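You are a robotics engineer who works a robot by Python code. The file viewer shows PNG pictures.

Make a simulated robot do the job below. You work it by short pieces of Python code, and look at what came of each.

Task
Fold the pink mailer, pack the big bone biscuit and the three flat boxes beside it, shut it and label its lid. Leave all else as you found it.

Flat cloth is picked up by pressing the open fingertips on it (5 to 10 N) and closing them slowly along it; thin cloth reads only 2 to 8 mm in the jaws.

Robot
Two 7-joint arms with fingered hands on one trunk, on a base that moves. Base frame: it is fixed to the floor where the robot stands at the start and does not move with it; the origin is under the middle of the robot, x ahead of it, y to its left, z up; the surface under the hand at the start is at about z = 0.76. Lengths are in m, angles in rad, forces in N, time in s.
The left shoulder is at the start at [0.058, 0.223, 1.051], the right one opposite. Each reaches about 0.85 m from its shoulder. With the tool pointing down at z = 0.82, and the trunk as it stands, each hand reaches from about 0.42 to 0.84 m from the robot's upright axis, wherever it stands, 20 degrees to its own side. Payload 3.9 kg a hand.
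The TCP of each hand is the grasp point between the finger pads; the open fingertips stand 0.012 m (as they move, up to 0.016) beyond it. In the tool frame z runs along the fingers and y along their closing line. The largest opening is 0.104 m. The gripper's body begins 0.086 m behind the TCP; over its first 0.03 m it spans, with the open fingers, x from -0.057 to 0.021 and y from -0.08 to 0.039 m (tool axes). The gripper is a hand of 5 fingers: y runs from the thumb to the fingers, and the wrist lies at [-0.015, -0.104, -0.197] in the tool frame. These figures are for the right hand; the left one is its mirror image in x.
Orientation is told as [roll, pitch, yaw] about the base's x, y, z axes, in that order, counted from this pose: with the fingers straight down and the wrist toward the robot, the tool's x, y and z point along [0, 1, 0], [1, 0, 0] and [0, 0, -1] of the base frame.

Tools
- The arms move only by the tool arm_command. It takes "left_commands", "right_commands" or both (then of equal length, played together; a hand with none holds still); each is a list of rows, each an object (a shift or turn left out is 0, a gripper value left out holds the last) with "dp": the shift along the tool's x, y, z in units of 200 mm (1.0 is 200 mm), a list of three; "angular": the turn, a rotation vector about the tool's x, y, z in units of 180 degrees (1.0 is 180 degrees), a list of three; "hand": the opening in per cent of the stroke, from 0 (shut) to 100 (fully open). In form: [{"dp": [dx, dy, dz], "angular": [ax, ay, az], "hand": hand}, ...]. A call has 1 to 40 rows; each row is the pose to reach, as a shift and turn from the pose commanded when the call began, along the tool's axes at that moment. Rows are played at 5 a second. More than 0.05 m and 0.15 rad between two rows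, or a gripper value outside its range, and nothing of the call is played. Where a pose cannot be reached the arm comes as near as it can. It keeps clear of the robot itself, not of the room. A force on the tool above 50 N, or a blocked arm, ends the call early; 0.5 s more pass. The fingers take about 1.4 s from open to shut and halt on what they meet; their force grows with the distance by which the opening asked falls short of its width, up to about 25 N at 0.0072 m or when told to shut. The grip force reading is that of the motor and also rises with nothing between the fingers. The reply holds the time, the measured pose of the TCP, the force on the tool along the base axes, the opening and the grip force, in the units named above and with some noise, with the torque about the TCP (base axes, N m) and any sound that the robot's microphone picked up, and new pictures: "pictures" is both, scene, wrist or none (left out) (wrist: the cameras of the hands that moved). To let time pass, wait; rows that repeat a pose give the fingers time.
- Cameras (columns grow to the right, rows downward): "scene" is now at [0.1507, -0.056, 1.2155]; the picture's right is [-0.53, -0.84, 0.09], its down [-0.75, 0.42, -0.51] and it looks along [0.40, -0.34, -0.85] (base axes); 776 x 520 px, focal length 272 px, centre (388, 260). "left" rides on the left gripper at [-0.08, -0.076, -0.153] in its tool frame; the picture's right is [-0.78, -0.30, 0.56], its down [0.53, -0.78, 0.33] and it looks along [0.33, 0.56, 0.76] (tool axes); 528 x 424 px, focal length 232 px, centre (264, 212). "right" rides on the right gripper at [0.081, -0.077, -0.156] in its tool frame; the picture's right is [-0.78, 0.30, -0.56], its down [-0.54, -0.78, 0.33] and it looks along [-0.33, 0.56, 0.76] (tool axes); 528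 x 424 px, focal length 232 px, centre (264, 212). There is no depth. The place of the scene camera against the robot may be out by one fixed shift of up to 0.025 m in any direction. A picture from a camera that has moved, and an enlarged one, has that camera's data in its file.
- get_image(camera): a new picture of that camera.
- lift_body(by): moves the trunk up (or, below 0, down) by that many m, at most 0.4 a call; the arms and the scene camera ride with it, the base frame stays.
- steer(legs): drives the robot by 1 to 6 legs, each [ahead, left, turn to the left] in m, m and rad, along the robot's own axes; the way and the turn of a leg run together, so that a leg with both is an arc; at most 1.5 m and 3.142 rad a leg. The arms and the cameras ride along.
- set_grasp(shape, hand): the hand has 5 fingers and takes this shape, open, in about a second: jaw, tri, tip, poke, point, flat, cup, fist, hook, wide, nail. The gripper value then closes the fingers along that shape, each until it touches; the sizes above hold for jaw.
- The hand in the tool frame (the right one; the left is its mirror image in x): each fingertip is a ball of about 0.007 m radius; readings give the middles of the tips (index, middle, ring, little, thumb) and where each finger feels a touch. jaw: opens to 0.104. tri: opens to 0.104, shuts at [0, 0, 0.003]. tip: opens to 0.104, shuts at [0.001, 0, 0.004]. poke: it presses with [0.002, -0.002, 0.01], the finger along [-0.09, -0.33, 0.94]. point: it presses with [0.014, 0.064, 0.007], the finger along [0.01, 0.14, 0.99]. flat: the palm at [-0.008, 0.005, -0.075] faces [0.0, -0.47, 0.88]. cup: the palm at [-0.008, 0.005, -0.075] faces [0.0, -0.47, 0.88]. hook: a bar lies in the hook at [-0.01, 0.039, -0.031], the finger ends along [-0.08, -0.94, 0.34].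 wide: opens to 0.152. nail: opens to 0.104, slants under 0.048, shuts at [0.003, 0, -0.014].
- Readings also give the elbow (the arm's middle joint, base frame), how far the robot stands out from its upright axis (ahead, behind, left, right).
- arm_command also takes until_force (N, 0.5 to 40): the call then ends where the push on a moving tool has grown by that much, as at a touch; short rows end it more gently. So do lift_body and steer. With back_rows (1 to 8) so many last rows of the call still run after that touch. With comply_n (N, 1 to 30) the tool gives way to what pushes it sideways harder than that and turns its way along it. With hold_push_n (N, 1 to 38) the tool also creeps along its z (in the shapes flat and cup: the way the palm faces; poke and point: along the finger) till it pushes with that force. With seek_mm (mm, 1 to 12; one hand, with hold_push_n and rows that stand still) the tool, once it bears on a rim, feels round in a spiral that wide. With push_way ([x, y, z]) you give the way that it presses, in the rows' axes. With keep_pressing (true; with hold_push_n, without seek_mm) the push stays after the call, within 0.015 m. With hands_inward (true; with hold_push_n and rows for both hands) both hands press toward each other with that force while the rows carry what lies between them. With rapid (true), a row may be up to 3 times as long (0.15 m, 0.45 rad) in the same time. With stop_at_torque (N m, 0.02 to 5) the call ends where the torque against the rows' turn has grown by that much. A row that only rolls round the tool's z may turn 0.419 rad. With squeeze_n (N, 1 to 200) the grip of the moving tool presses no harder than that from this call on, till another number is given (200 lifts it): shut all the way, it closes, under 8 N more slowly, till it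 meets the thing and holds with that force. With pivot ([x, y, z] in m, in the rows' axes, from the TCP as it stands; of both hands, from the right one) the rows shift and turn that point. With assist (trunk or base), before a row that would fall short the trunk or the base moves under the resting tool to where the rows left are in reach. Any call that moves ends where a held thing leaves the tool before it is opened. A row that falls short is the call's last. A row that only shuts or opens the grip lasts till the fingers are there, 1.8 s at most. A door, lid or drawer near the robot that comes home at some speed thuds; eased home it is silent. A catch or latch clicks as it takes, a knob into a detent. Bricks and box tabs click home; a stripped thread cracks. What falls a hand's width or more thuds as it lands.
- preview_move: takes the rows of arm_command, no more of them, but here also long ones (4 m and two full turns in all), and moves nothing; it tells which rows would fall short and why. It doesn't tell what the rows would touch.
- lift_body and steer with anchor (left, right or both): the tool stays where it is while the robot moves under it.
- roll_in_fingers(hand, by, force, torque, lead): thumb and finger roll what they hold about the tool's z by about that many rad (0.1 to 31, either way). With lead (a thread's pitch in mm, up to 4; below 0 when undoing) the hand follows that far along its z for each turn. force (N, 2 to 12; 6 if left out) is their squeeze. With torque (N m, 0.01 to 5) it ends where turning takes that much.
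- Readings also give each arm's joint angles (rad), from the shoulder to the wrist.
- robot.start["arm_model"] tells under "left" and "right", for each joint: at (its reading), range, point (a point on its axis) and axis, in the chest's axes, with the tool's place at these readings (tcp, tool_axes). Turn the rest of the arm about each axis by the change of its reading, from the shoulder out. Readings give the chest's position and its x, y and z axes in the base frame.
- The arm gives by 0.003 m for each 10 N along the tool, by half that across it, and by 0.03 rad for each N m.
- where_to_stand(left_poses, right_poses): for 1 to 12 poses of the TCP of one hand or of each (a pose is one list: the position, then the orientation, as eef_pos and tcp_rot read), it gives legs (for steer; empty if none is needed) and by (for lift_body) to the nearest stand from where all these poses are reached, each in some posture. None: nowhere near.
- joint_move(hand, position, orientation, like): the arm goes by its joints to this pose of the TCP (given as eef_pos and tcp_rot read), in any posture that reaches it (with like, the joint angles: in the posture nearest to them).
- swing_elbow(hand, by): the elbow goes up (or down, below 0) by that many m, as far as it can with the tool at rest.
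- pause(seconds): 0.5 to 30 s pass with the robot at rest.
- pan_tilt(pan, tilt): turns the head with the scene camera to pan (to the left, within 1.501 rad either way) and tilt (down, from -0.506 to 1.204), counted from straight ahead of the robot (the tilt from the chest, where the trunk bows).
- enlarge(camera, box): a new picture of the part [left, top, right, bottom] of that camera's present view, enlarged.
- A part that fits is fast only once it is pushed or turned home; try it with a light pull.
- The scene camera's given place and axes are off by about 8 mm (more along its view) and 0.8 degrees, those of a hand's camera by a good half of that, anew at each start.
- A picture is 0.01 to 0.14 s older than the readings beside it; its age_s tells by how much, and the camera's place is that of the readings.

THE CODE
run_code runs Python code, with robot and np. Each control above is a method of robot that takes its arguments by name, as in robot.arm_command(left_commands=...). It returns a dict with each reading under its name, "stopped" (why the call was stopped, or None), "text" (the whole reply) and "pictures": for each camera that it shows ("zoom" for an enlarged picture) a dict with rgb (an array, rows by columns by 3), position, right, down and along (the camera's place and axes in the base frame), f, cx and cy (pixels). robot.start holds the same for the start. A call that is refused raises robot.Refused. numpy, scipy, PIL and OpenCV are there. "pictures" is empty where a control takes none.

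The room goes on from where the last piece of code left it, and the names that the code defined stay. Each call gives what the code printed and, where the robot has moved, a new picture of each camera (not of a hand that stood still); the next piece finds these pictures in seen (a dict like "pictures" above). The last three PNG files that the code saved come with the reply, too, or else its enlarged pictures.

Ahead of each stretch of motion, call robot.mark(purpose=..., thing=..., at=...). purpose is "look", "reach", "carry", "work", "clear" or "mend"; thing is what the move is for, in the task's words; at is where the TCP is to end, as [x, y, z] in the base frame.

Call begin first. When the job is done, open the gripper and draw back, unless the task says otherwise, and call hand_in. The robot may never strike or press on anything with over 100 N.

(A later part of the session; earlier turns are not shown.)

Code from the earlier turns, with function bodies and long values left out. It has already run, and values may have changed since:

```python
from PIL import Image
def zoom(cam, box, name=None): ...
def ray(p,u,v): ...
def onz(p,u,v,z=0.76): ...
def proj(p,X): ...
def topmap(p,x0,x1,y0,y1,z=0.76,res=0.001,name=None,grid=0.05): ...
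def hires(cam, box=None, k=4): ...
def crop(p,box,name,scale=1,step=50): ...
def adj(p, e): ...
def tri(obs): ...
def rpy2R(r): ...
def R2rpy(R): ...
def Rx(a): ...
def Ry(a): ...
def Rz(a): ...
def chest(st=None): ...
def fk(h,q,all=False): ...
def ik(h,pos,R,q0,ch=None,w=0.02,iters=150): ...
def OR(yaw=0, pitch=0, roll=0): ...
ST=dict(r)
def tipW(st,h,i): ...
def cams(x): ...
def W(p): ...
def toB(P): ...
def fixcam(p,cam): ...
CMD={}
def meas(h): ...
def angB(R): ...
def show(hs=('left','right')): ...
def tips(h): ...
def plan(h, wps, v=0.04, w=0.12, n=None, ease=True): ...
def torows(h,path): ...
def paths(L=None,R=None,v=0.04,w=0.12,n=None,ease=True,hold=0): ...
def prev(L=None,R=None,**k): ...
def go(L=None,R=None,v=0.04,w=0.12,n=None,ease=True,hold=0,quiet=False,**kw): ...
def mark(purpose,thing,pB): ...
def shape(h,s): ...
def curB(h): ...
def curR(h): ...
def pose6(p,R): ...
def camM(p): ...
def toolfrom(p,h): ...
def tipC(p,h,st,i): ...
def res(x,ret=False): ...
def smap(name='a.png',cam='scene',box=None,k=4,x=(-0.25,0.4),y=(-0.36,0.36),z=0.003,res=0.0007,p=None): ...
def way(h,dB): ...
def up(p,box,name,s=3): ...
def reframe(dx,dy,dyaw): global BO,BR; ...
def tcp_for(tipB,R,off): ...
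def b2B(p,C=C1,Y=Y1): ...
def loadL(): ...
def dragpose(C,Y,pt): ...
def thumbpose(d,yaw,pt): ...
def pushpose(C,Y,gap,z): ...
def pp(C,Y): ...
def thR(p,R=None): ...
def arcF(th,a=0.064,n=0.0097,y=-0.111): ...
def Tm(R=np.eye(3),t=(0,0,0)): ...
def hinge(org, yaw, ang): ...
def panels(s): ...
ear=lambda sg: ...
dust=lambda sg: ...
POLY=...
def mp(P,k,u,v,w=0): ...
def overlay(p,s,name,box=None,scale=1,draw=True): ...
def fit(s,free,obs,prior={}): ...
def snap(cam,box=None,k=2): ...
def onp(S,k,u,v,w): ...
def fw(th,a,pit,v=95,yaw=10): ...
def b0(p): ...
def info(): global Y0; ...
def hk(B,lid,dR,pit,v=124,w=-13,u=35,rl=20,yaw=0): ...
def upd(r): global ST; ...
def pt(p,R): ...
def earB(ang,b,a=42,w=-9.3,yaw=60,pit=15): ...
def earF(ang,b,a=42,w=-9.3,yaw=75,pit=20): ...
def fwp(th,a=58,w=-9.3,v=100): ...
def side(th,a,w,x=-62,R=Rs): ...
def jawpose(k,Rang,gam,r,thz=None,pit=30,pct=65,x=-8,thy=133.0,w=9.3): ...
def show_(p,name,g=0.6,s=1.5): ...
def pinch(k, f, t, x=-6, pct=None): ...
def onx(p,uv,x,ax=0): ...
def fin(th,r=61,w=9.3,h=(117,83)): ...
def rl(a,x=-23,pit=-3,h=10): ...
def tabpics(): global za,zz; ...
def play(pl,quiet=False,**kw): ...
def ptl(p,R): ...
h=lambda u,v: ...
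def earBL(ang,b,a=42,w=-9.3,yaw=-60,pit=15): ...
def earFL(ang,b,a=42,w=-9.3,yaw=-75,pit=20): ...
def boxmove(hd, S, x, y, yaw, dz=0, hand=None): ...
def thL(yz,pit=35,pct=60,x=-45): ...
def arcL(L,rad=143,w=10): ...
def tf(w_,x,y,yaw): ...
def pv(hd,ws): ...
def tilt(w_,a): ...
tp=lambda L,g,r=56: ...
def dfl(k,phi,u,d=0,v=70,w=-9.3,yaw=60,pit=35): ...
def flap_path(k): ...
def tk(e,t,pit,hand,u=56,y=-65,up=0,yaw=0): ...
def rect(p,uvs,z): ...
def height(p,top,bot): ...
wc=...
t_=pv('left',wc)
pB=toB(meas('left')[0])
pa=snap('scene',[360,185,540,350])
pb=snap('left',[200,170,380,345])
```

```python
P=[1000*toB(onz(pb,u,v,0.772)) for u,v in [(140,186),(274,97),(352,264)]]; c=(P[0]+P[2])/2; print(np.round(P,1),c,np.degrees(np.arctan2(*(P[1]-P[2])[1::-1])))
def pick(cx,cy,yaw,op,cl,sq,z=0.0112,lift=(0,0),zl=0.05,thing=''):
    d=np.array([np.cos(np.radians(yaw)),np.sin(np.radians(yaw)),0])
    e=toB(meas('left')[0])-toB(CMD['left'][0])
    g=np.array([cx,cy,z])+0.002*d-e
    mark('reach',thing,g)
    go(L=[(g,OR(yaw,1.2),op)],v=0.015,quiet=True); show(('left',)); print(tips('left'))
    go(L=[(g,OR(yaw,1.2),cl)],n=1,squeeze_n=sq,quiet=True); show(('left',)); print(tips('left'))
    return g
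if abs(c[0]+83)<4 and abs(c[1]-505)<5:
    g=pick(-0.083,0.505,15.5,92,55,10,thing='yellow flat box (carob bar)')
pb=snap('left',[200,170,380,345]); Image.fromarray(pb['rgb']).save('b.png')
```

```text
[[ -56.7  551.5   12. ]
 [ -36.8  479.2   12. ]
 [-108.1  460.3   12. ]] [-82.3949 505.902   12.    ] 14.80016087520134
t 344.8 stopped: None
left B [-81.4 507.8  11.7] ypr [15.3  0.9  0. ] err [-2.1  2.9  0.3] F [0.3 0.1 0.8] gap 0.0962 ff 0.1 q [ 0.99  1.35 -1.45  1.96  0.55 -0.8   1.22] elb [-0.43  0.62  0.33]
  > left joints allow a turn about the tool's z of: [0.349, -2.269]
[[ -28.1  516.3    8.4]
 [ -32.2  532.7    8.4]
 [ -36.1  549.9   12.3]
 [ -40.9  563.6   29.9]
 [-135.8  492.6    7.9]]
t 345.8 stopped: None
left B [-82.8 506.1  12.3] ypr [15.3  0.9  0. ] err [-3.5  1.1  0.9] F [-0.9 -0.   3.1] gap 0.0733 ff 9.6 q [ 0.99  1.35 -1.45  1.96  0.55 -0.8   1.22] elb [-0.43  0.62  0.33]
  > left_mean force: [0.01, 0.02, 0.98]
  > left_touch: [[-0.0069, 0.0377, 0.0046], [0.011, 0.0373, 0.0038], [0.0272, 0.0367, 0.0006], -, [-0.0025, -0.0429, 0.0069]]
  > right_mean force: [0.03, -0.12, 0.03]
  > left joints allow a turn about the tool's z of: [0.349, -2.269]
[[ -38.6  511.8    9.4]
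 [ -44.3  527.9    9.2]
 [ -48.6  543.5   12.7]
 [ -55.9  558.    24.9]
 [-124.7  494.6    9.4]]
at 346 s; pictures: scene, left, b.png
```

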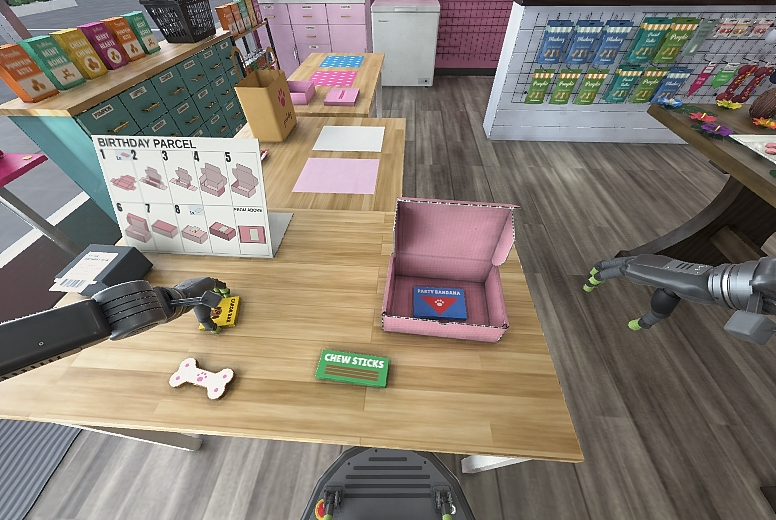

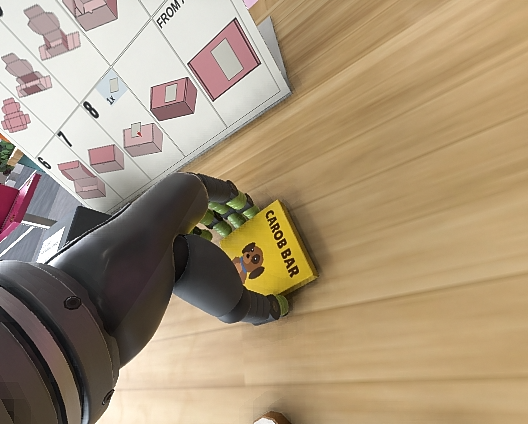

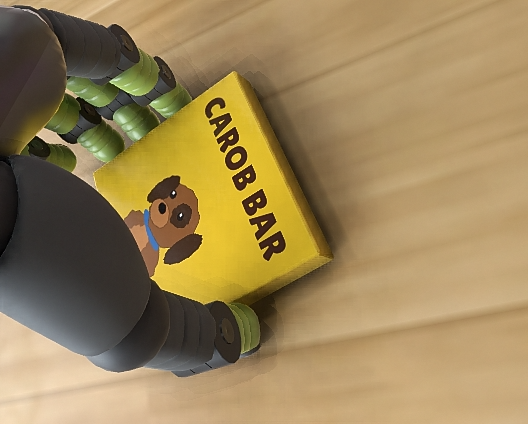

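```python
mark('carry','yellow flat box (carob bar)',(0.001,-0.003,0.027))
c0=toB(CMD['left'][0])
wc=[(c0+np.array([0,0,0.02]),OR(15.5,1.2),55),((-0.078,0.46,0.07),OR(14,1.2),55),((-0.066,0.30,0.11),OR(7,1.0,0),55),((-0.058,0.17,0.114),OR(2,1.0),55),((-0.052,0.045,0.112),OR(0,1.0),55),((-0.012,0.005,0.104),OR(0,1.0),55),((0.001,-0.002,0.07),OR(0,1.0),55),((0.002,-0.003,0.036),OR(0,1.0),55)]
t_=pv('left',wc); print(t_)
if 'short' not in t_:
    r=go(L=wc,v=0.035,quiet=True)
show(('left',)); print(tips('left'))
pP1=snap('scene',[35,230,165,317]); Image.fromarray(pP1['rgb']).save('a.png')
pb=snap('left',[200,170,380,345]); Image.fromarray(pb['rgb']).save('b.png')
```

```text
every row is in reach
t 351.3 stopped: None
left B [ 2.2  0.6 34.1] ypr [0.3 1.1 0.1] err [ 0.2  3.6 -1.9] F [-0.6  0.6 -0.5] gap 0.0711 ff 10.0 q [ 1.16 -0.01 -1.54  1.52  0.44 -1.47  1.44] elb [-0.17  0.31  0.24]
  > left_touch: [[-0.0067, 0.0378, 0.0041], [0.011, 0.038, 0.0043], [0.0277, 0.0383, 0.0012], -, [0.0004, -0.0375, 0.0033]]
  > left joints allow a turn about the tool's z of: [2.443, -0.873]
[[ 44.7  -5.3  30.9]
 [ 45.   11.8  31.2]
 [ 45.6  29.6  35.2]
 [ 42.6  43.9  47.3]
 [-39.8  -0.2  30.3]]
at 351 s; pictures: scene, left, a.png, b.png
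```

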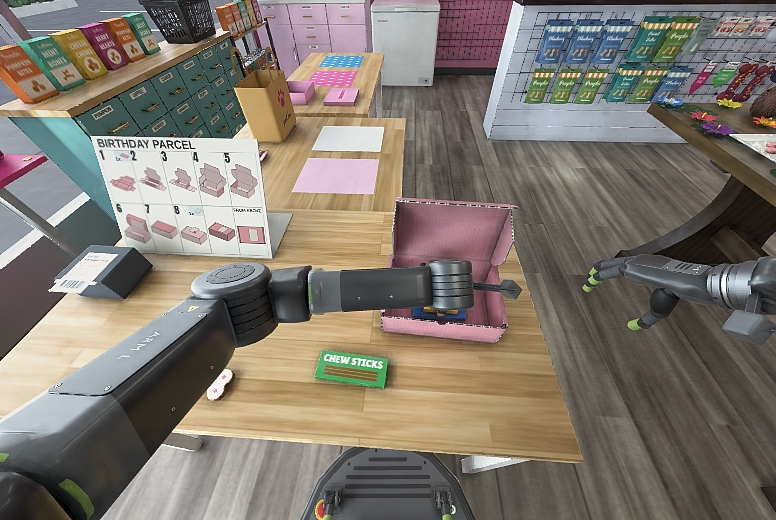

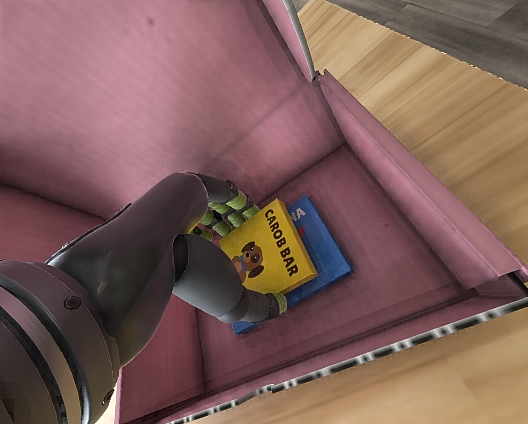

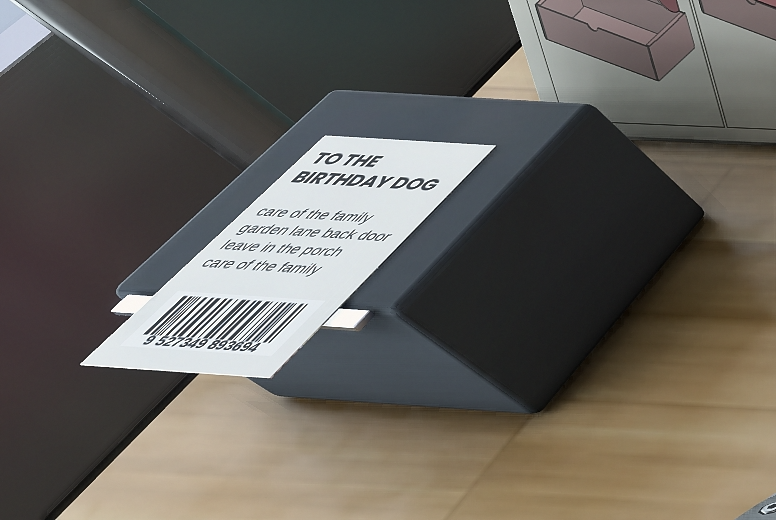

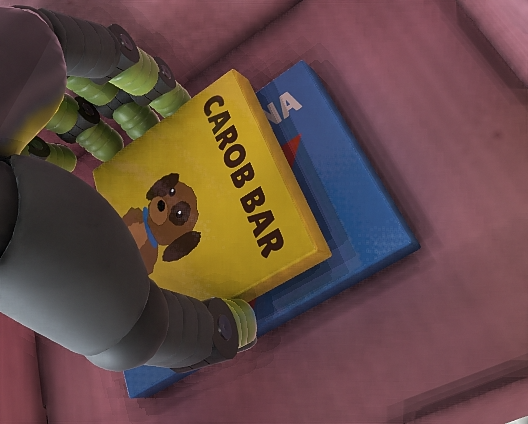

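```python
def place(dx,dy,zmin,zmax,cl,op,thing,n=4):
    c0=toB(CMD['left'][0]); m=toB(meas('left')[0]); R_=curR('left')
    r=go(L=[(np.array([c0[0]+dx,c0[1]+dy,zmin+c0[2]-m[2]]),R_,cl)],n=n,ease=False,until_force=1.5,quiet=True); show(('left',))
    pB=toB(meas('left')[0])
    if pB[2]>zmax: print('TOO HIGH'); return False
    mark('clear',thing,pB+np.array([0,0,0.04]))
    go(L=[(toB(CMD['left'][0])+np.array([0,0,0.0005]),curR('left'),op)],n=1,quiet=True)
    return True
wn=[((0.0,-0.002,0.065),OR(0,1),84),((-0.014,0.005,0.104),OR(0,1),84),((-0.06,0.03,0.114),OR(0,1),82),((-0.145,0.12,0.098),OR(-1,1.0),76),((-0.168,0.17,0.055),OR(-1,1.2),72),((-0.170,0.174,0.036),OR(-1,1.2),72)]
print(pv('left',wn))
```

```text
every row is in reach
at 351 s; pictures: scene
```

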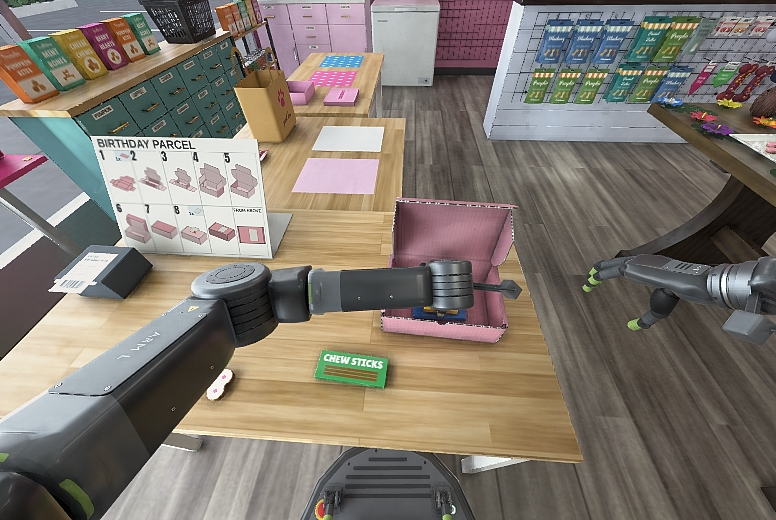

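```python
if place(-0.002,-0.003,0.024,0.030,55,84,'yellow flat box (carob bar)'):
    mark('reach','green flat box (chew sticks)',(-0.170,0.174,0.036))
    r=go(L=wn,quiet=True); show(('left',)); print(tips('left'))
pa=snap('scene',[360,185,540,350]); Image.fromarray(pa['rgb']).save('a.png')
pb=snap('left',[180,150,400,345]); Image.fromarray(pb['rgb']).save('b.png')
```

```text
t 352.9 stopped: stopped in row 4 (left hand): the force on the tool changed by as much as was asked; the commanded pose now lies on the row's line, as far along as the tool got
left B [ 1.4 -4.  27.3] ypr [0.3 1.  0.1] err [0. 0. 0.] F [-0.5  0.5 -0.2] gap 0.0713 ff 9.5 q [ 1.16 -0.02 -1.57  1.5   0.44 -1.45  1.46] elb [-0.18  0.31  0.24]
  > left_touch: [[-0.0062, 0.0389, 0.0047], [0.0127, 0.0381, 0.0044], [0.0284, 0.0375, -0.0003], -, [-0.0005, -0.0368, 0.0032]]
  > left joints allow a turn about the tool's z of: [2.443, -0.873]
  > stopped in row 4 (left hand): the force on the tool changed by as much as was asked; the commanded pose now lies on the row's line, as far along as the tool got
t 357.7 stopped: None
left B [-170.5  173.5   36.5] ypr [-1.4  1.   0.2] err [-0.5 -0.5  0.5] F [ 0.4  0.3 -0.2] gap 0.0763 ff 0.1 q [ 1.04  0.6  -1.71  2.39  0.24 -1.66  1.62] elb [-0.25  0.49  0.23]
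  > left joints allow a turn about the tool's z of: [1.396, -0.349]
[[-126.9  166.7   32.9]
 [-125.9  183.6   33.1]
 [-124.3  200.8   37.1]
 [-124.3  214.    50. ]
 [-215.2  174.2   32.3]]
at 358 s; pictures: scene, left, a.png, b.png
```

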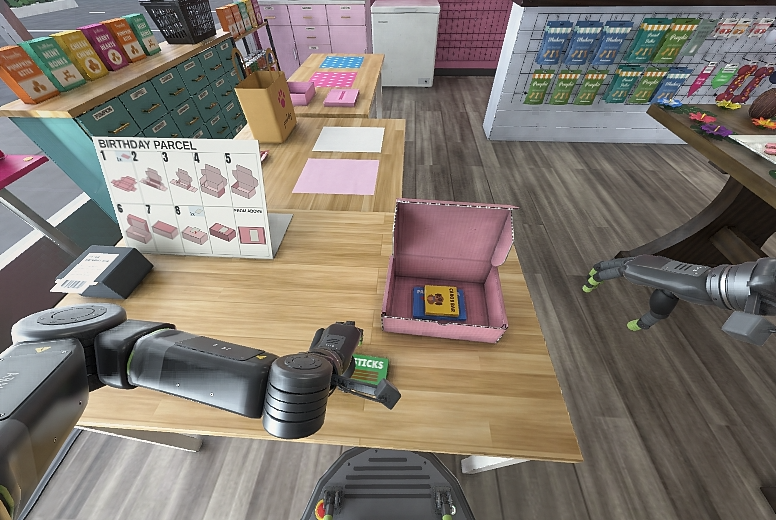

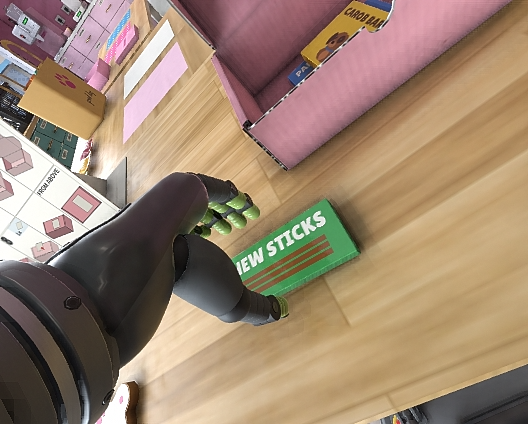

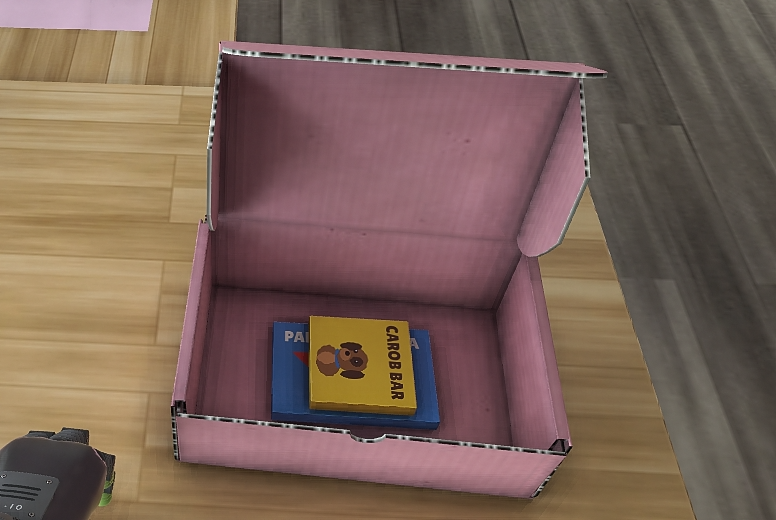

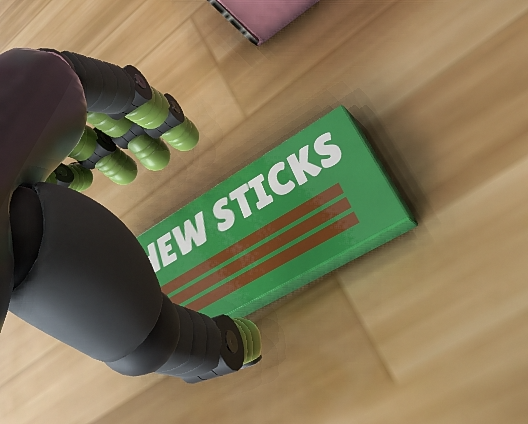

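```python
P=[1000*toB(onz(pb,u,v,0.772)) for u,v in [(140,235),(342,105),(409,218),(230,312)]]; print(np.round(P,1),np.degrees(np.arctan2(*(P[0]-P[1])[1::-1]))-90, np.degrees(np.arctan2(*(P[3]-P[2])[1::-1]))-90)
mid=(P[1]+P[2])/2; yw=np.degrees(np.arctan2(*(P[0]-P[1]+P[3]-P[2])[1::-1]))-90
c=mid[:2]+69.5*np.array([-np.sin(np.radians(yw)),np.cos(np.radians(yw))]); print(c,yw)
if abs(c[0]+172)<5 and abs(c[1]-174)<7:
    g=pick(c[0]/1000,c[1]/1000,yw,72,35,10,thing='green flat box (chew sticks)')
pb=snap('left',[180,150,400,345]); Image.fromarray(pb['rgb']).save('b.png')
```

```text
[[-141.2  217.5   12. ]
 [-144.5  102.7   12. ]
 [-198.7  104.3   12. ]
 [-196.1  184.4   12. ]] -1.661063573316511 -1.8472116613960452
[-169.4657  172.998 ] -1.7375387366751056
t 358.7 stopped: None
left B [-167.4  171.2   11.4] ypr [-1.9  0.9 -0.3] err [-0.4 -2.3  0.7] F [0.  0.4 4.3] gap 0.0762 ff 0.1 q [ 1.02  0.61 -1.75  2.34  0.19 -1.59  1.63] elb [-0.26  0.49  0.22]
  > left_touch: [-, -, -, -, [-0.0041, -0.0511, 0.0114]]
  > left joints allow a turn about the tool's z of: [1.396, -0.524]
[[-123.8  163.9    7.8]
 [-122.8  180.8    7.8]
 [-121.   198.    11.7]
 [-120.8  211.3   24.5]
 [-212.1  172.2    7.3]]
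t 359.7 stopped: None
left B [-167.6  173.2   11.8] ypr [-1.8  0.7 -0.3] err [-0.6 -0.2  1.1] F [-0.3 -0.1  4.5] gap 0.0504 ff 8.8 q [ 1.02  0.61 -1.75  2.34  0.19 -1.59  1.63] elb [-0.26  0.49  0.22]
  > left_mean force: [-1.0, 0.8, 5.5]
  > left_touch: [[-0.0067, 0.0237, 0.0057], [0.0097, 0.0244, 0.0054], [0.0277, 0.0222, -0.0006], -, [-0.0019, -0.0384, 0.0077]]
  > right_mean force: [0.08, 0.14, -0.06]
  > left joints allow a turn about the tool's z of: [1.396, -0.524]
[[-138.7  166.2    8.3]
 [-139.1  182.9    8.6]
 [-138.   199.8   11.8]
 [-140.   215.3   24. ]
 [-207.1  174.4    8.1]]
at 360 s; pictures: scene, left, b.png
```

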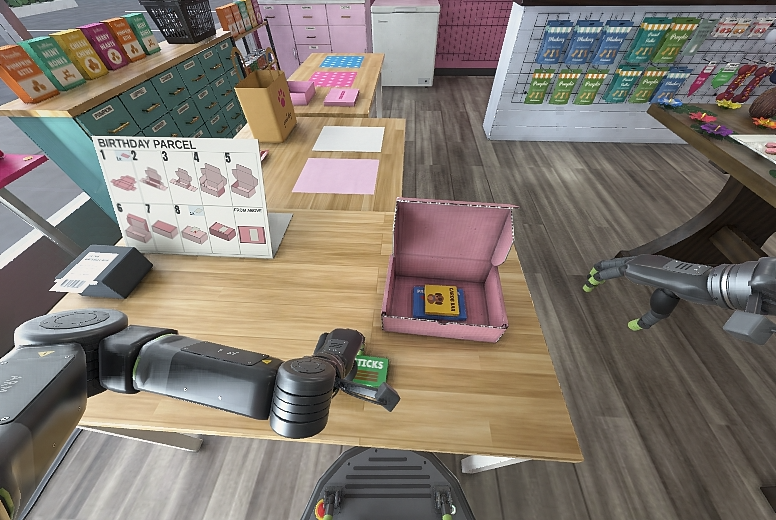

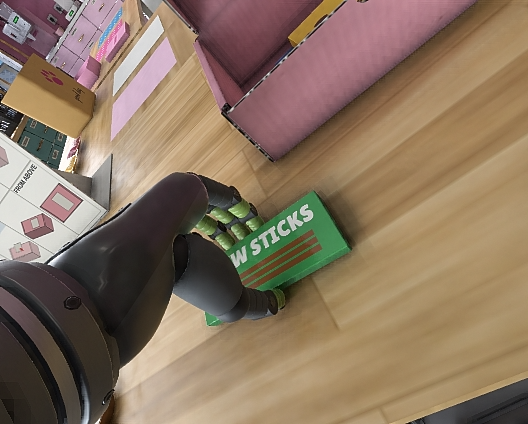

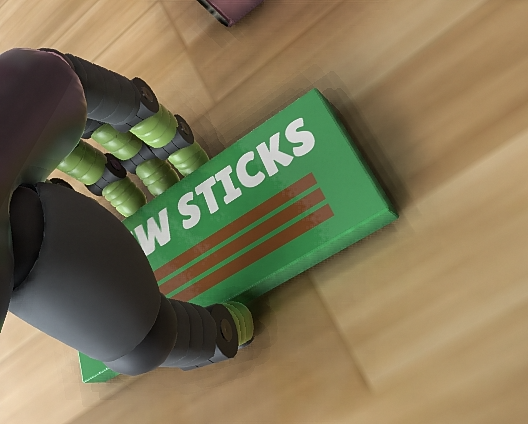

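```python
mark('carry','green flat box (chew sticks)',(0.001,-0.003,0.039))
c0=toB(CMD['left'][0])
r=go(L=[(c0+np.array([0,0,0.02]),curR('left'),35)],n=4,quiet=True); show(('left',))
ok=0.045<ST['left_finger_gap']<0.06 and not r['stopped']
wc=[((-0.162,0.162,0.062),OR(-1.5,1.2),35),((-0.135,0.115,0.106),OR(-1,1.0,0),35),((-0.07,0.035,0.116),OR(0,1.0),35),((-0.014,0.003,0.108),OR(0,1.0),35),((0.001,-0.003,0.08),OR(0,1.0),35),((0.002,-0.003,0.047),OR(0,1.0),35)]
t_=pv('left',wc); print(t_)
if ok and 'short' not in t_:
    r=go(L=wc,v=0.035,quiet=True)
show(('left',)); print(tips('left'))
pb=snap('left',[180,150,400,345]); Image.fromarray(pb['rgb']).save('b.png')
```

```text
t 360.9 stopped: None
left B [-168.9  172.8   30.9] ypr [-2.   1.3 -0.2] err [-1.9 -0.7  0.2] F [-0.1 -0.5 -1.2] gap 0.0464 ff 9.3 q [ 1.04  0.61 -1.72  2.38  0.22 -1.63  1.61] elb [-0.26  0.5   0.23]
  > left_touch: [[-0.0056, 0.0236, 0.0039], [0.0115, 0.023, 0.004], [0.0279, 0.0221, 0.0015], -, [0.0, -0.0316, 0.0026]]
  > left joints allow a turn about the tool's z of: [1.396, -1.047]
every row is in reach
t 364.2 stopped: None
left B [ 0.7 -2.1 44.4] ypr [-0.5  0.9 -0.1] err [-1.3  0.9 -2.6] F [-0.6  0.  -0.8] gap 0.0462 ff 10.1 q [ 1.18 -0.01 -1.53  1.53  0.46 -1.48  1.43] elb [-0.17  0.31  0.24]
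  > left_touch: [[-0.0057, 0.0233, 0.0045], [0.0112, 0.0228, 0.0033], [0.027, 0.0226, 0.0006], -, [0.0007, -0.0319, 0.0034]]
  > left joints allow a turn about the tool's z of: [2.443, -1.047]
[[ 29.3  -7.9  41.1]
 [ 28.5   9.   40.7]
 [ 29.2  24.7  44.2]
 [ 24.7  41.   56.4]
 [-37.1  -1.4  41.3]]
at 364 s; pictures: scene, left, b.png
```

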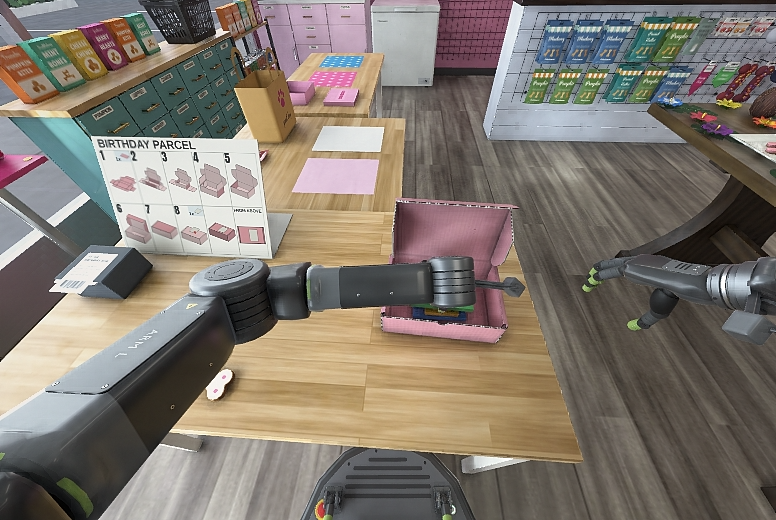

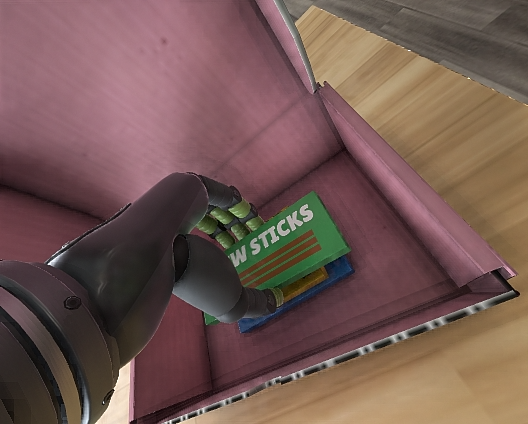

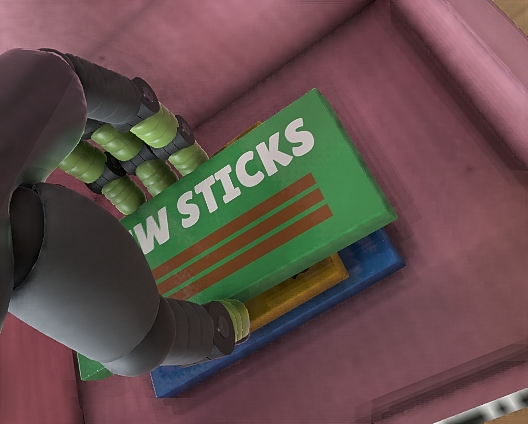

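```python
wn=[((0.004,-0.003,0.072),OR(0,1),64),((-0.012,0.005,0.106),OR(0,1),64),((-0.055,0.045,0.114),OR(0,1),62),((-0.075,0.17,0.114),OR(-2,1.0),58),((-0.17,0.40,0.085),OR(-6,1.2),52),((-0.215,0.458,0.05),OR(-8,1.2),50),((-0.221,0.462,0.036),OR(-8,1.2),50)]
t_=pv('left',wn); print(t_)
c0=toB(CMD['left'][0]); m=toB(meas('left')[0])
r=go(L=[(np.array([c0[0]+0.005,c0[1]-0.0015,0.035+c0[2]-m[2]]),curR('left'),35)],n=4,ease=False,until_force=1.5,quiet=True); show(('left',))
pB=toB(meas('left')[0])
if pB[2]<0.0415 and 'short' not in t_:
    mark('clear','green flat box (chew sticks)',pB+np.array([0,0,0.04]))
    go(L=[(toB(CMD['left'][0])+np.array([0,0,0.0015]),curR('left'),64)],n=1,quiet=True)
    mark('reach','big bone biscuit',(-0.221,0.462,0.036))
    r=go(L=wn,quiet=True); show(('left',)); print(tips('left'))
pa=snap('scene',[360,185,540,350]); Image.fromarray(pa['rgb']).save('a.png')
pb=snap('left',[180,150,400,345]); Image.fromarray(pb['rgb']).save('b.png')
```

```text
every row is in reach
t 365.6 stopped: stopped in row 4 (left hand): the force on the tool changed by as much as was asked; the commanded pose now lies on the row's line, as far along as the tool got
left B [ 3.9 -4.3 38.3] ypr [-0.5  0.7 -0.1] err [0. 0. 0.] F [-0.4  0.   0.6] gap 0.0462 ff 9.6 q [ 1.18 -0.02 -1.55  1.51  0.47 -1.46  1.43] elb [-0.17  0.31  0.25]
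  > left_touch: [[-0.0061, 0.0246, 0.0043], [0.011, 0.023, 0.0041], [0.0271, 0.0235, -0.0003], -, [0.0015, -0.0314, 0.0034]]
  > left joints allow a turn about the tool's z of: [2.443, -0.873]
  > stopped in row 4 (left hand): the force on the tool changed by as much as was asked; the commanded pose now lies on the row's line, as far along as the tool got
t 372.0 stopped: None
left B [-224.2  461.9   35.4] ypr [-7.5  1.5  0.2] err [-3.2 -0.1 -0.6] F [ 0.   0.8 -1.1] gap 0.0513 ff 0.1 q [ 0.9   1.75 -1.61  2.34  0.32 -0.46  1.1 ] elb [-0.53  0.62  0.41]
  > left joints allow a turn about the tool's z of: [0.175, -2.094]
[[-192.1  451.7   31.9]
 [-190.4  468.8   32.4]
 [-186.8  484.    35.7]
 [-183.5  499.5   48.6]
 [-257.7  466.6   31.6]]
at 372 s; pictures: scene, left, a.png, b.png
```

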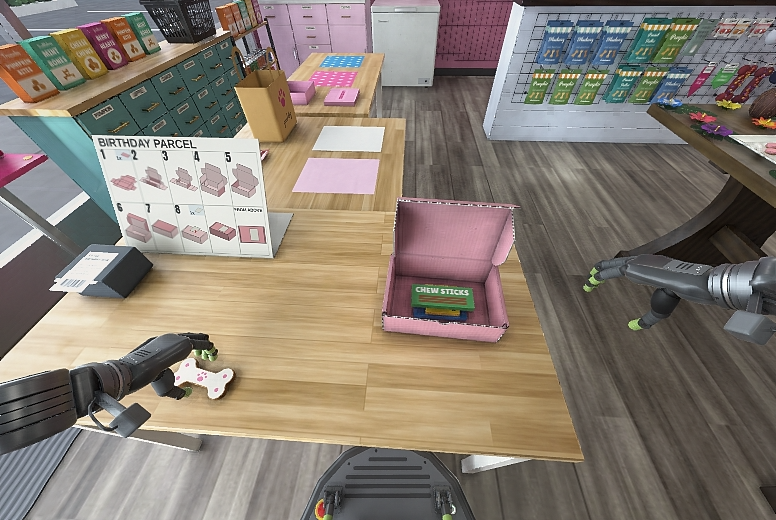

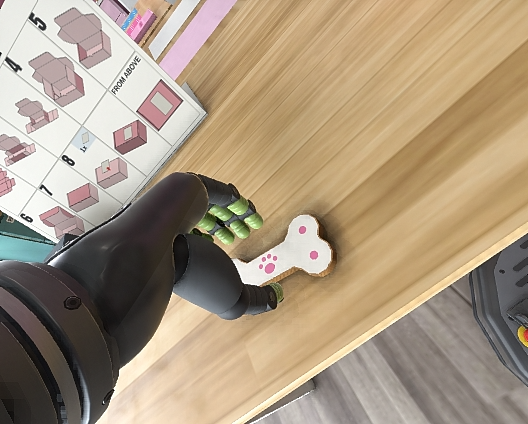

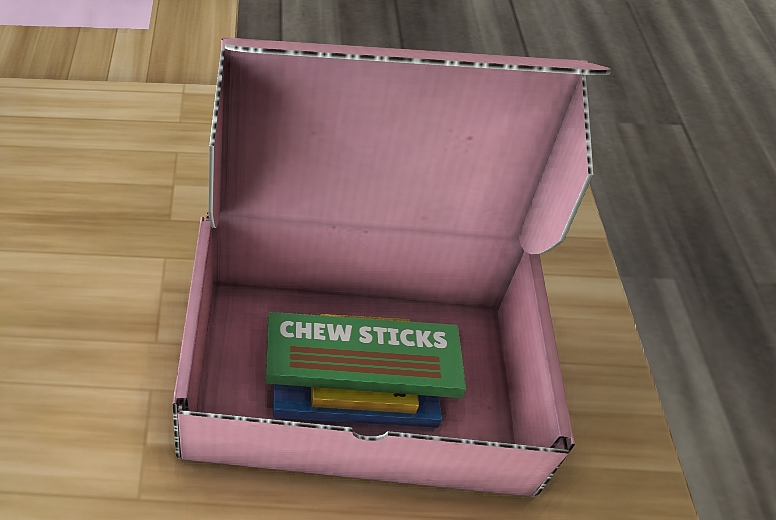

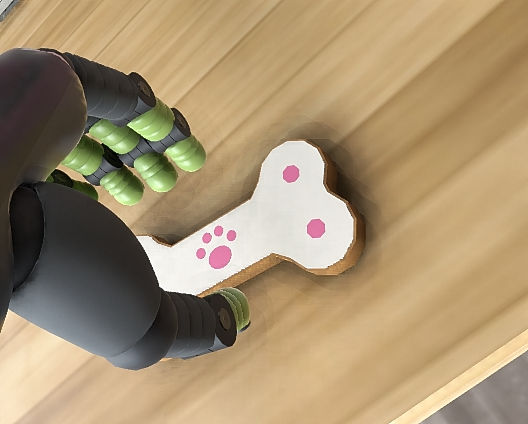

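```python
P=np.array([1000*toB(onz(pb,u,v,0.772)) for u,v in [(171,246),(251,197),(272,254),(197,297),(291,174),(316,228)]]); print(np.round(P,1))
yw=np.degrees(np.arctan2(*(P[0]-P[1]+P[3]-P[2])[1::-1]))-90; print(yw, (P[0]+P[2])/2, np.degrees(np.arctan2(*(P[4]-P[5])[1::-1])))
smap('a.png',p=pb,x=(-0.29,-0.16),y=(0.39,0.54),z=0.012,res=0.0002);
```

```text
[[-206.3  485.8   12. ]
 [-212.8  440.1   12. ]
 [-239.5  444.4   12. ]
 [-234.5  483.6   12. ]
 [-216.3  419.7   12. ]
 [-242.   423.3   12. ]]
-7.689620240447056 [-222.9406  465.106    12.    ] -7.917824440889926
at 372 s; pictures: a.png
```

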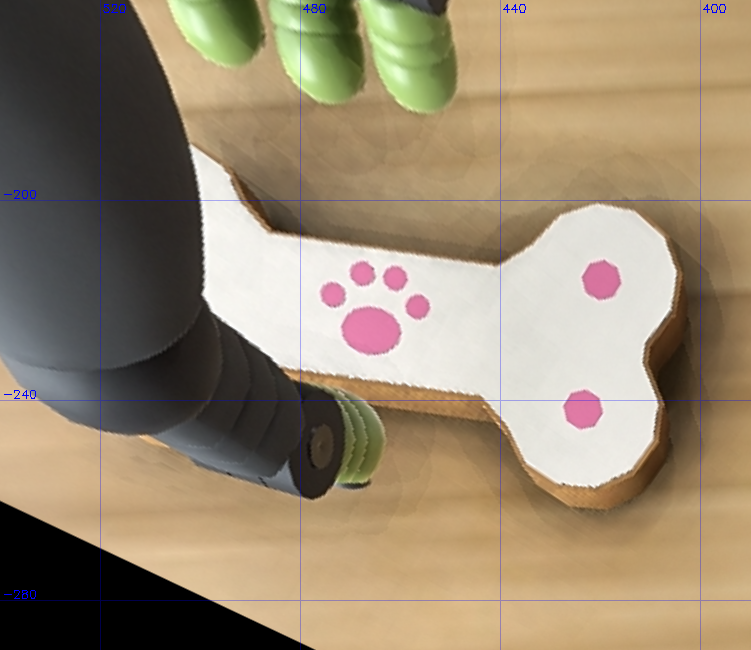

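```python
g=pick(-0.2240,0.4581,-7.8,50,10,7,z=0.0124,thing='big bone biscuit')
pb=snap('left',[180,150,400,345]); Image.fromarray(pb['rgb']).save('b.png')
```

```text
t 373.0 stopped: None
left B [-220.4  458.2   13.6] ypr [-7.5  1.5  0.2] err [-1.6  0.3  0.6] F [0.7 0.9 0.2] gap 0.0513 ff 0.1 q [ 0.9   1.68 -1.67  2.3   0.19 -0.47  1.2 ] elb [-0.52  0.62  0.4 ]
  > left joints allow a turn about the tool's z of: [0.175, -2.094]
[[-188.2  448.1   10.1]
 [-186.5  465.2   10.6]
 [-183.   480.3   13.9]
 [-179.6  495.9   26.8]
 [-253.9  462.9    9.8]]
t 374.3 stopped: None
left B [-220.8  458.2   13.6] ypr [-7.5  1.5  0.2] err [-2.1  0.3  0.6] F [-0.5 -0.1 -0.1] gap 0.0228 ff 7.4 q [ 0.9   1.68 -1.67  2.3   0.19 -0.47  1.2 ] elb [-0.52  0.62  0.4 ]
  > left_mean force: [0.19, 0.06, 0.35]
  > left_touch: [[-0.007, 0.0126, 0.0051], [0.0108, 0.0118, 0.0039], [0.0266, 0.0101, 0.0026], -, [-0.0004, -0.0151, 0.0028]]
  > right_mean force: [-0.03, -0.06, -0.15]
  > left joints allow a turn about the tool's z of: [0.175, -2.094]
[[-203.6  449.9   10.1]
 [-202.2  466.5    9.9]
 [-201.7  483.7   14.1]
 [-201.8  497.4   26.8]
 [-241.4  460.3    9.6]]
at 374 s; pictures: scene, left, b.png
```

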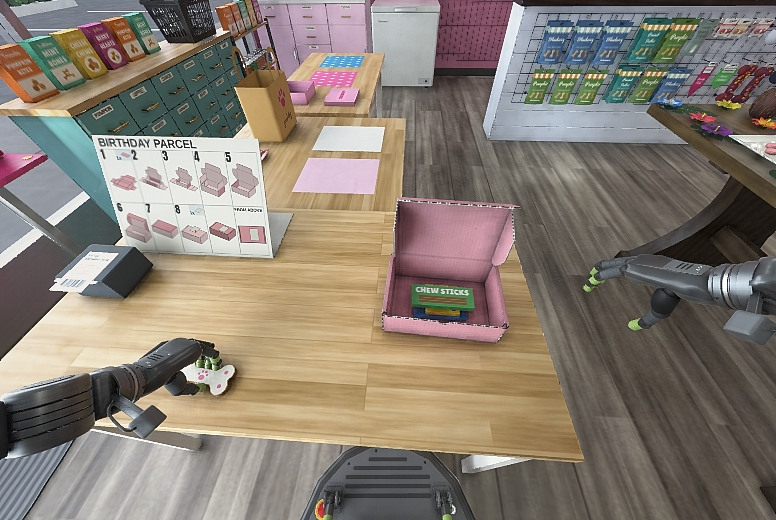

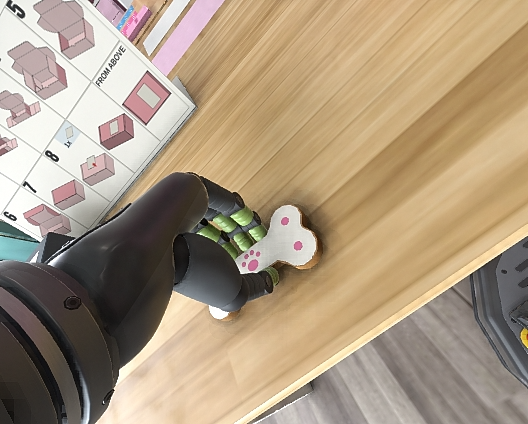

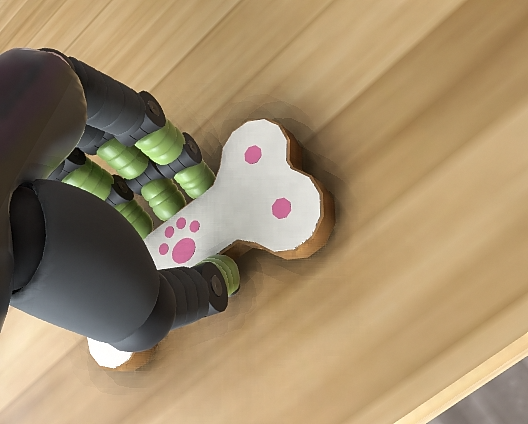

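```python
mark('carry','big bone biscuit',(0.001,-0.011,0.052))
c0=toB(CMD['left'][0])
r=go(L=[(c0+np.array([0.002,0,0.022]),curR('left'),10)],n=4,quiet=True); show(('left',))
ok=0.018<ST['left_finger_gap']<0.03 and not r['stopped']
wc=[((-0.20,0.44,0.06),OR(-7,1.2),10),((-0.15,0.35,0.098),OR(-5,1.0,0),10),((-0.075,0.17,0.118),OR(-2,1.0),10),((-0.05,0.035,0.116),OR(0,1.0),10),((-0.012,-0.005,0.108),OR(0,1.0),10),((0.001,-0.011,0.085),OR(0,1.0),10),((0.002,-0.011,0.062),OR(0,1.0),10)]
t_=pv('left',wc); print(t_)
if ok and 'short' not in t_:
    r=go(L=wc,v=0.035,quiet=True)
show(('left',)); print(tips('left'))
pb=snap('left',[180,150,400,345]); Image.fromarray(pb['rgb']).save('b.png')
```

```text
t 375.4 stopped: None
left B [-218.5  457.2   35.4] ypr [-7.5  1.5  0.2] err [-1.7 -0.8  0.4] F [ 1.1  0.  -0.1] gap 0.0207 ff 6.9 q [ 0.89  1.73 -1.59  2.34  0.34 -0.48  1.09] elb [-0.53  0.62  0.41]
  > left_touch: [[-0.0079, 0.0125, 0.0039], [0.0105, 0.0103, 0.0044], [0.0269, 0.0103, 0.0032], -, [0.0005, -0.0161, 0.0031]]
  > left joints allow a turn about the tool's z of: [0.175, -2.094]
every row is in reach
t 380.8 stopped: None
left B [  2.5 -10.6  64.6] ypr [0.2 1.4 0.1] err [0.5 0.4 2.6] F [-0.3 -0.5 -0.9] gap 0.0202 ff 7.2 q [ 1.24 -0.03 -1.56  1.53  0.51 -1.5   1.47] elb [-0.16  0.3   0.27]
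  > left_touch: [[-0.0064, 0.0134, 0.0049], [0.0109, 0.0113, 0.0042], [0.0272, 0.0112, 0.0042], -, [-0.0004, -0.0154, 0.0031]]
  > left joints allow a turn about the tool's z of: [2.443, -0.873]
[[ 20.7 -16.5  61.3]
 [ 19.9   0.   60.8]
 [ 17.7  16.4  64.8]
 [ 15.3  32.1  76.8]
 [-18.3 -11.   60.6]]
at 381 s; pictures: scene, left, b.png
```

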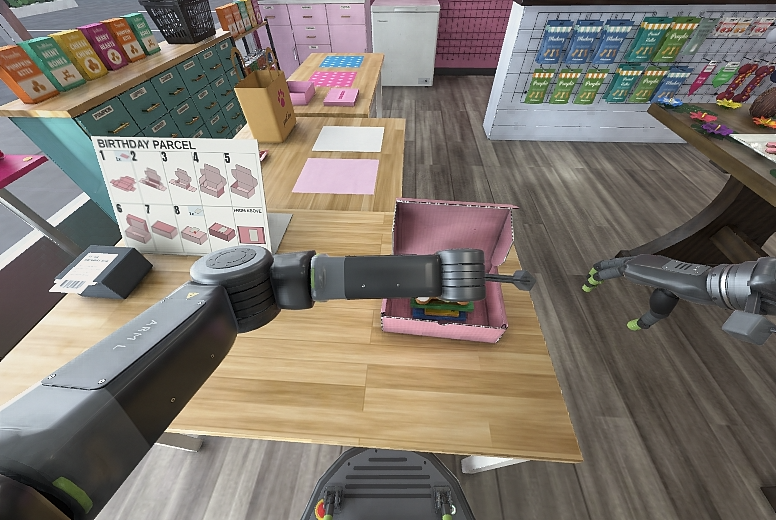

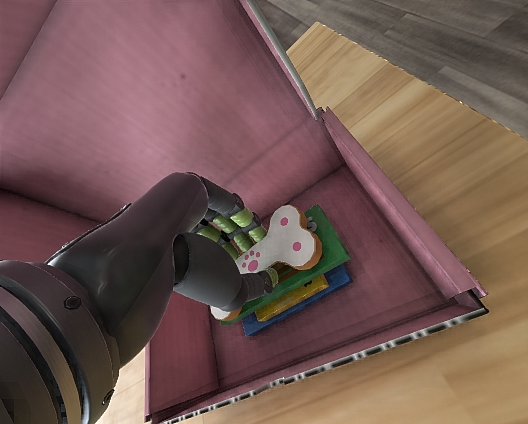

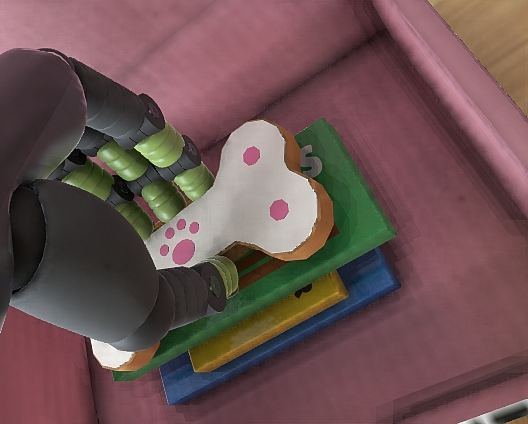

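```python
print(POLY)
HX,HZ,LL,TL=0.081,0.080,0.151,0.074
def lidpt(e,a,n):  # a along lid from the crease (toward front +), n outward
    e=np.radians(e); d=np.array([-np.cos(e),np.sin(e)]); nn=np.array([np.sin(e),np.cos(e)])
    return np.array([HX,HZ])+(LL+a)*d+n*nn
def thumbc(e,t,u,off=0.0082):
    t=np.radians(t); return lidpt(e,u*np.cos(t)+off*np.sin(t),-u*np.sin(t)+off*np.cos(t))
def closepose(e,t,u,pit,hand=65,y=0.0,off=0.0082,yaw=0):
    c=thumbc(e,t,u,off); R_=OR(yaw,pit); half=0.0075+0.052*hand/100
    return (np.array([c[0],y,c[1]])-R_@np.array([0,-half,0.003]),R_,hand)
seq=[(98.5,67,.062,0),(82,80,.060,0),(70,90,.058,0),(55,97,.056,0),(45,100,.055,8),(35,101,.055,18),(26,101,.055,27)]
wcl=[closepose(*s_) for s_ in seq]
for s_,w_ in zip(seq,wcl): print(s_,np.round(1000*w_[0],1))
wn=[((0.0,-0.011,0.09),OR(0,1),45),((-0.04,-0.005,0.15),OR(0,1),55),((-0.045,0,0.265),OR(0,2),65),((-0.012,0,0.30),OR(0,2),65),((0.06,0,0.30),OR(0,0),65),closepose(98.5,67,.062,0,off=0.02)]
print(pv('left',wn)); print(pv('left',wn+wcl))
```

```text
{'base': [(-80.3, -120.5), (80.3, -120.5), (80.3, 120.5), (-80.3, 120.5)], 'F': [(0, -120.5), (76.2, -120.5), (76.2, -11), (68, -8), (65, 0), (68, 8), (76.2, 11), (76.2, 120.5), (0, 120.5)], 'B': [(0, -120.5), (78.2, -120.5), (78.2, 120.5), (0, 120.5)], 'eFR': [(0, -3), (69, -3), (74, -8), (74, -58.2), (49.5, -70.8), (0, -73.5)], 'eFL': [(0, 3), (69, 3), (74, 8), (74, 58.2), (49.5, 70.8), (0, 73.5)], 'eBR': [(0, 3), (69, 3), (74, 8), (74, 58.2), (49.5, 70.8), (0, 73.5)], 'eBL': [(0, -3), (69, -3), (74, -8), (74, -58.2), (49.5, -70.8), (0, -73.5)], 'R': [(0, -79.8), (78.8, -79.8), (78.8, 79.8), (0, 79.8)], 'L': [(0, -79.8), (78.8, -79.8), (78.8, 79.8), (0, 79.8)], 'sR': [(0, -75), (7, -75), (7, 75), (0, 75)], 'sL': [(0, -75), (7, -75), (7,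 75), (0, 75)], 'iR': [(0, -73.2), (75.2, -73.2), (75.2, 73.2), (0, 73.2)], 'iL': [(0, -73.2), (75.2, -73.2), (75.2, 73.2), (0, 73.2)], 'lid': [(0, -111.8), (151, -111.8), (151, 111.8), (0, 111.8)], 'tuck': [(0, -107), (55, -107), (68, -101), (74, -88), (74, 88), (68, 101), (55, 107), (0, 107)], 'dR': [(0, 1), (15, 4), (31, 14), (50, 36), (69, 65.5), (69, 119), (0, 146)], 'dL': [(0, -1), (15, -4), (31, -14), (50, -36), (69, -65.5), (69, -119), (0, -146)]}
(98.5, 67, 0.062, 0) [ 96.    0.  271.7]
(82, 80, 0.06, 0) [ 41.6   0.  242.8]
(70, 90, 0.058, 0) [ 13.3   0.  212.8]
(55, 97, 0.056, 0) [-11.4   0.  175.3]
(45, 100, 0.055, 8) [-23.6   0.  155.1]
(35, 101, 0.055, 18) [-34.2   0.  135.3]
(26, 101, 0.055, 27) [-41.4   0.  116.6]
every row is in reach
every row is in reach
at 381 s; pictures: scene
```

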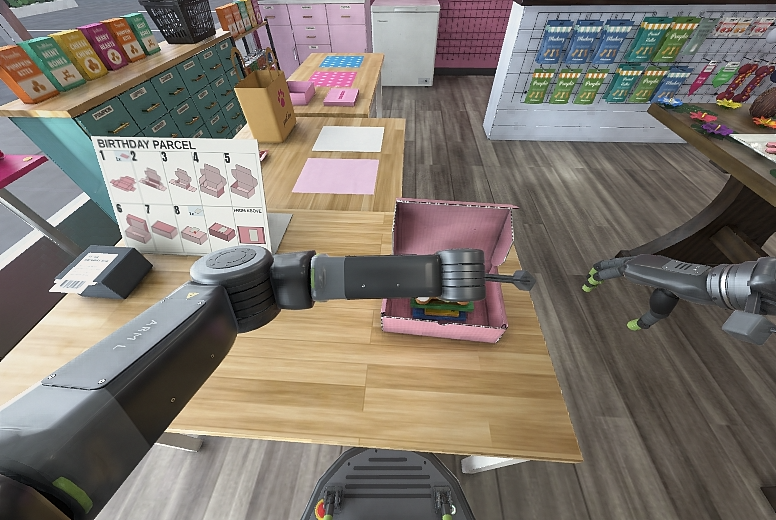

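```python
c0=toB(CMD['left'][0]); m=toB(meas('left')[0])
r=go(L=[(np.array([c0[0]-0.0015,c0[1],0.049+c0[2]-m[2]]),curR('left'),10)],n=5,ease=False,until_force=1.5,quiet=True); show(('left',))
pB=toB(meas('left')[0])
if pB[2]<0.0555:
    mark('clear','big bone biscuit',pB+np.array([0,0,0.04]))
    go(L=[(toB(CMD['left'][0])+np.array([0,0,0.001]),curR('left'),42)],n=1,quiet=True)
    mark('reach',"mailer's lid",wn[-1][0])
    r=go(L=wn,quiet=True); show(('left',)); print(tips('left'))
pa=snap('scene',[350,150,560,360],) ; pa=snap('scene',[350,170,560,350]); Image.fromarray(pa['rgb']).save('a.png')
pl_=snap('left',None,2); Image.fromarray(pl_['rgb']).save('b.png')
pr_=snap('right',[0,0,330,220]); Image.fromarray(pr_['rgb']).save('c.png')
```

```text
t 382.4 stopped: stopped in row 5 (left hand): the force on the tool changed by as much as was asked; the commanded pose now lies on the row's line, as far along as the tool got
left B [  0.3 -10.9  54.5] ypr [0.2 1.4 0.1] err [0. 0. 0.] F [-0.5  0.2  0.3] gap 0.0208 ff 6.9 q [ 1.22 -0.03 -1.57  1.52  0.49 -1.49  1.47] elb [-0.17  0.31  0.26]
  > left_touch: [[-0.0053, 0.0115, 0.0042], [0.0112, 0.0115, 0.0047], [0.0272, 0.0098, 0.0022], -, [0.0005, -0.0164, 0.0034]]
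  > left joints allow a turn about the tool's z of: [2.443, -0.873]
  > stopped in row 5 (left hand): the force on the tool changed by as much as was asked; the commanded pose now lies on the row's line, as far along as the tool got
t 386.5 stopped: None
left B [102.5   1.3 277.4] ypr [ 0.  -0.3 -0.1] err [ 0.3  1.3 -4.4] F [ 0.  -0.4  0.2] gap 0.0691 ff 0.0 q [ 1.81 -0.1  -1.51  1.15  1.13 -1.41  1.16] elb [-0.14  0.28  0.44]
  > left joints allow a turn about the tool's z of: [1.571, -0.698]
[[141.8  -4.6 273.2]
 [143.1  12.4 273.6]
 [143.1  29.4 277.1]
 [142.9  44.3 289.3]
 [ 61.2   1.  275.1]]
at 386 s; pictures: scene, left, a.png, b.png, c.png
```

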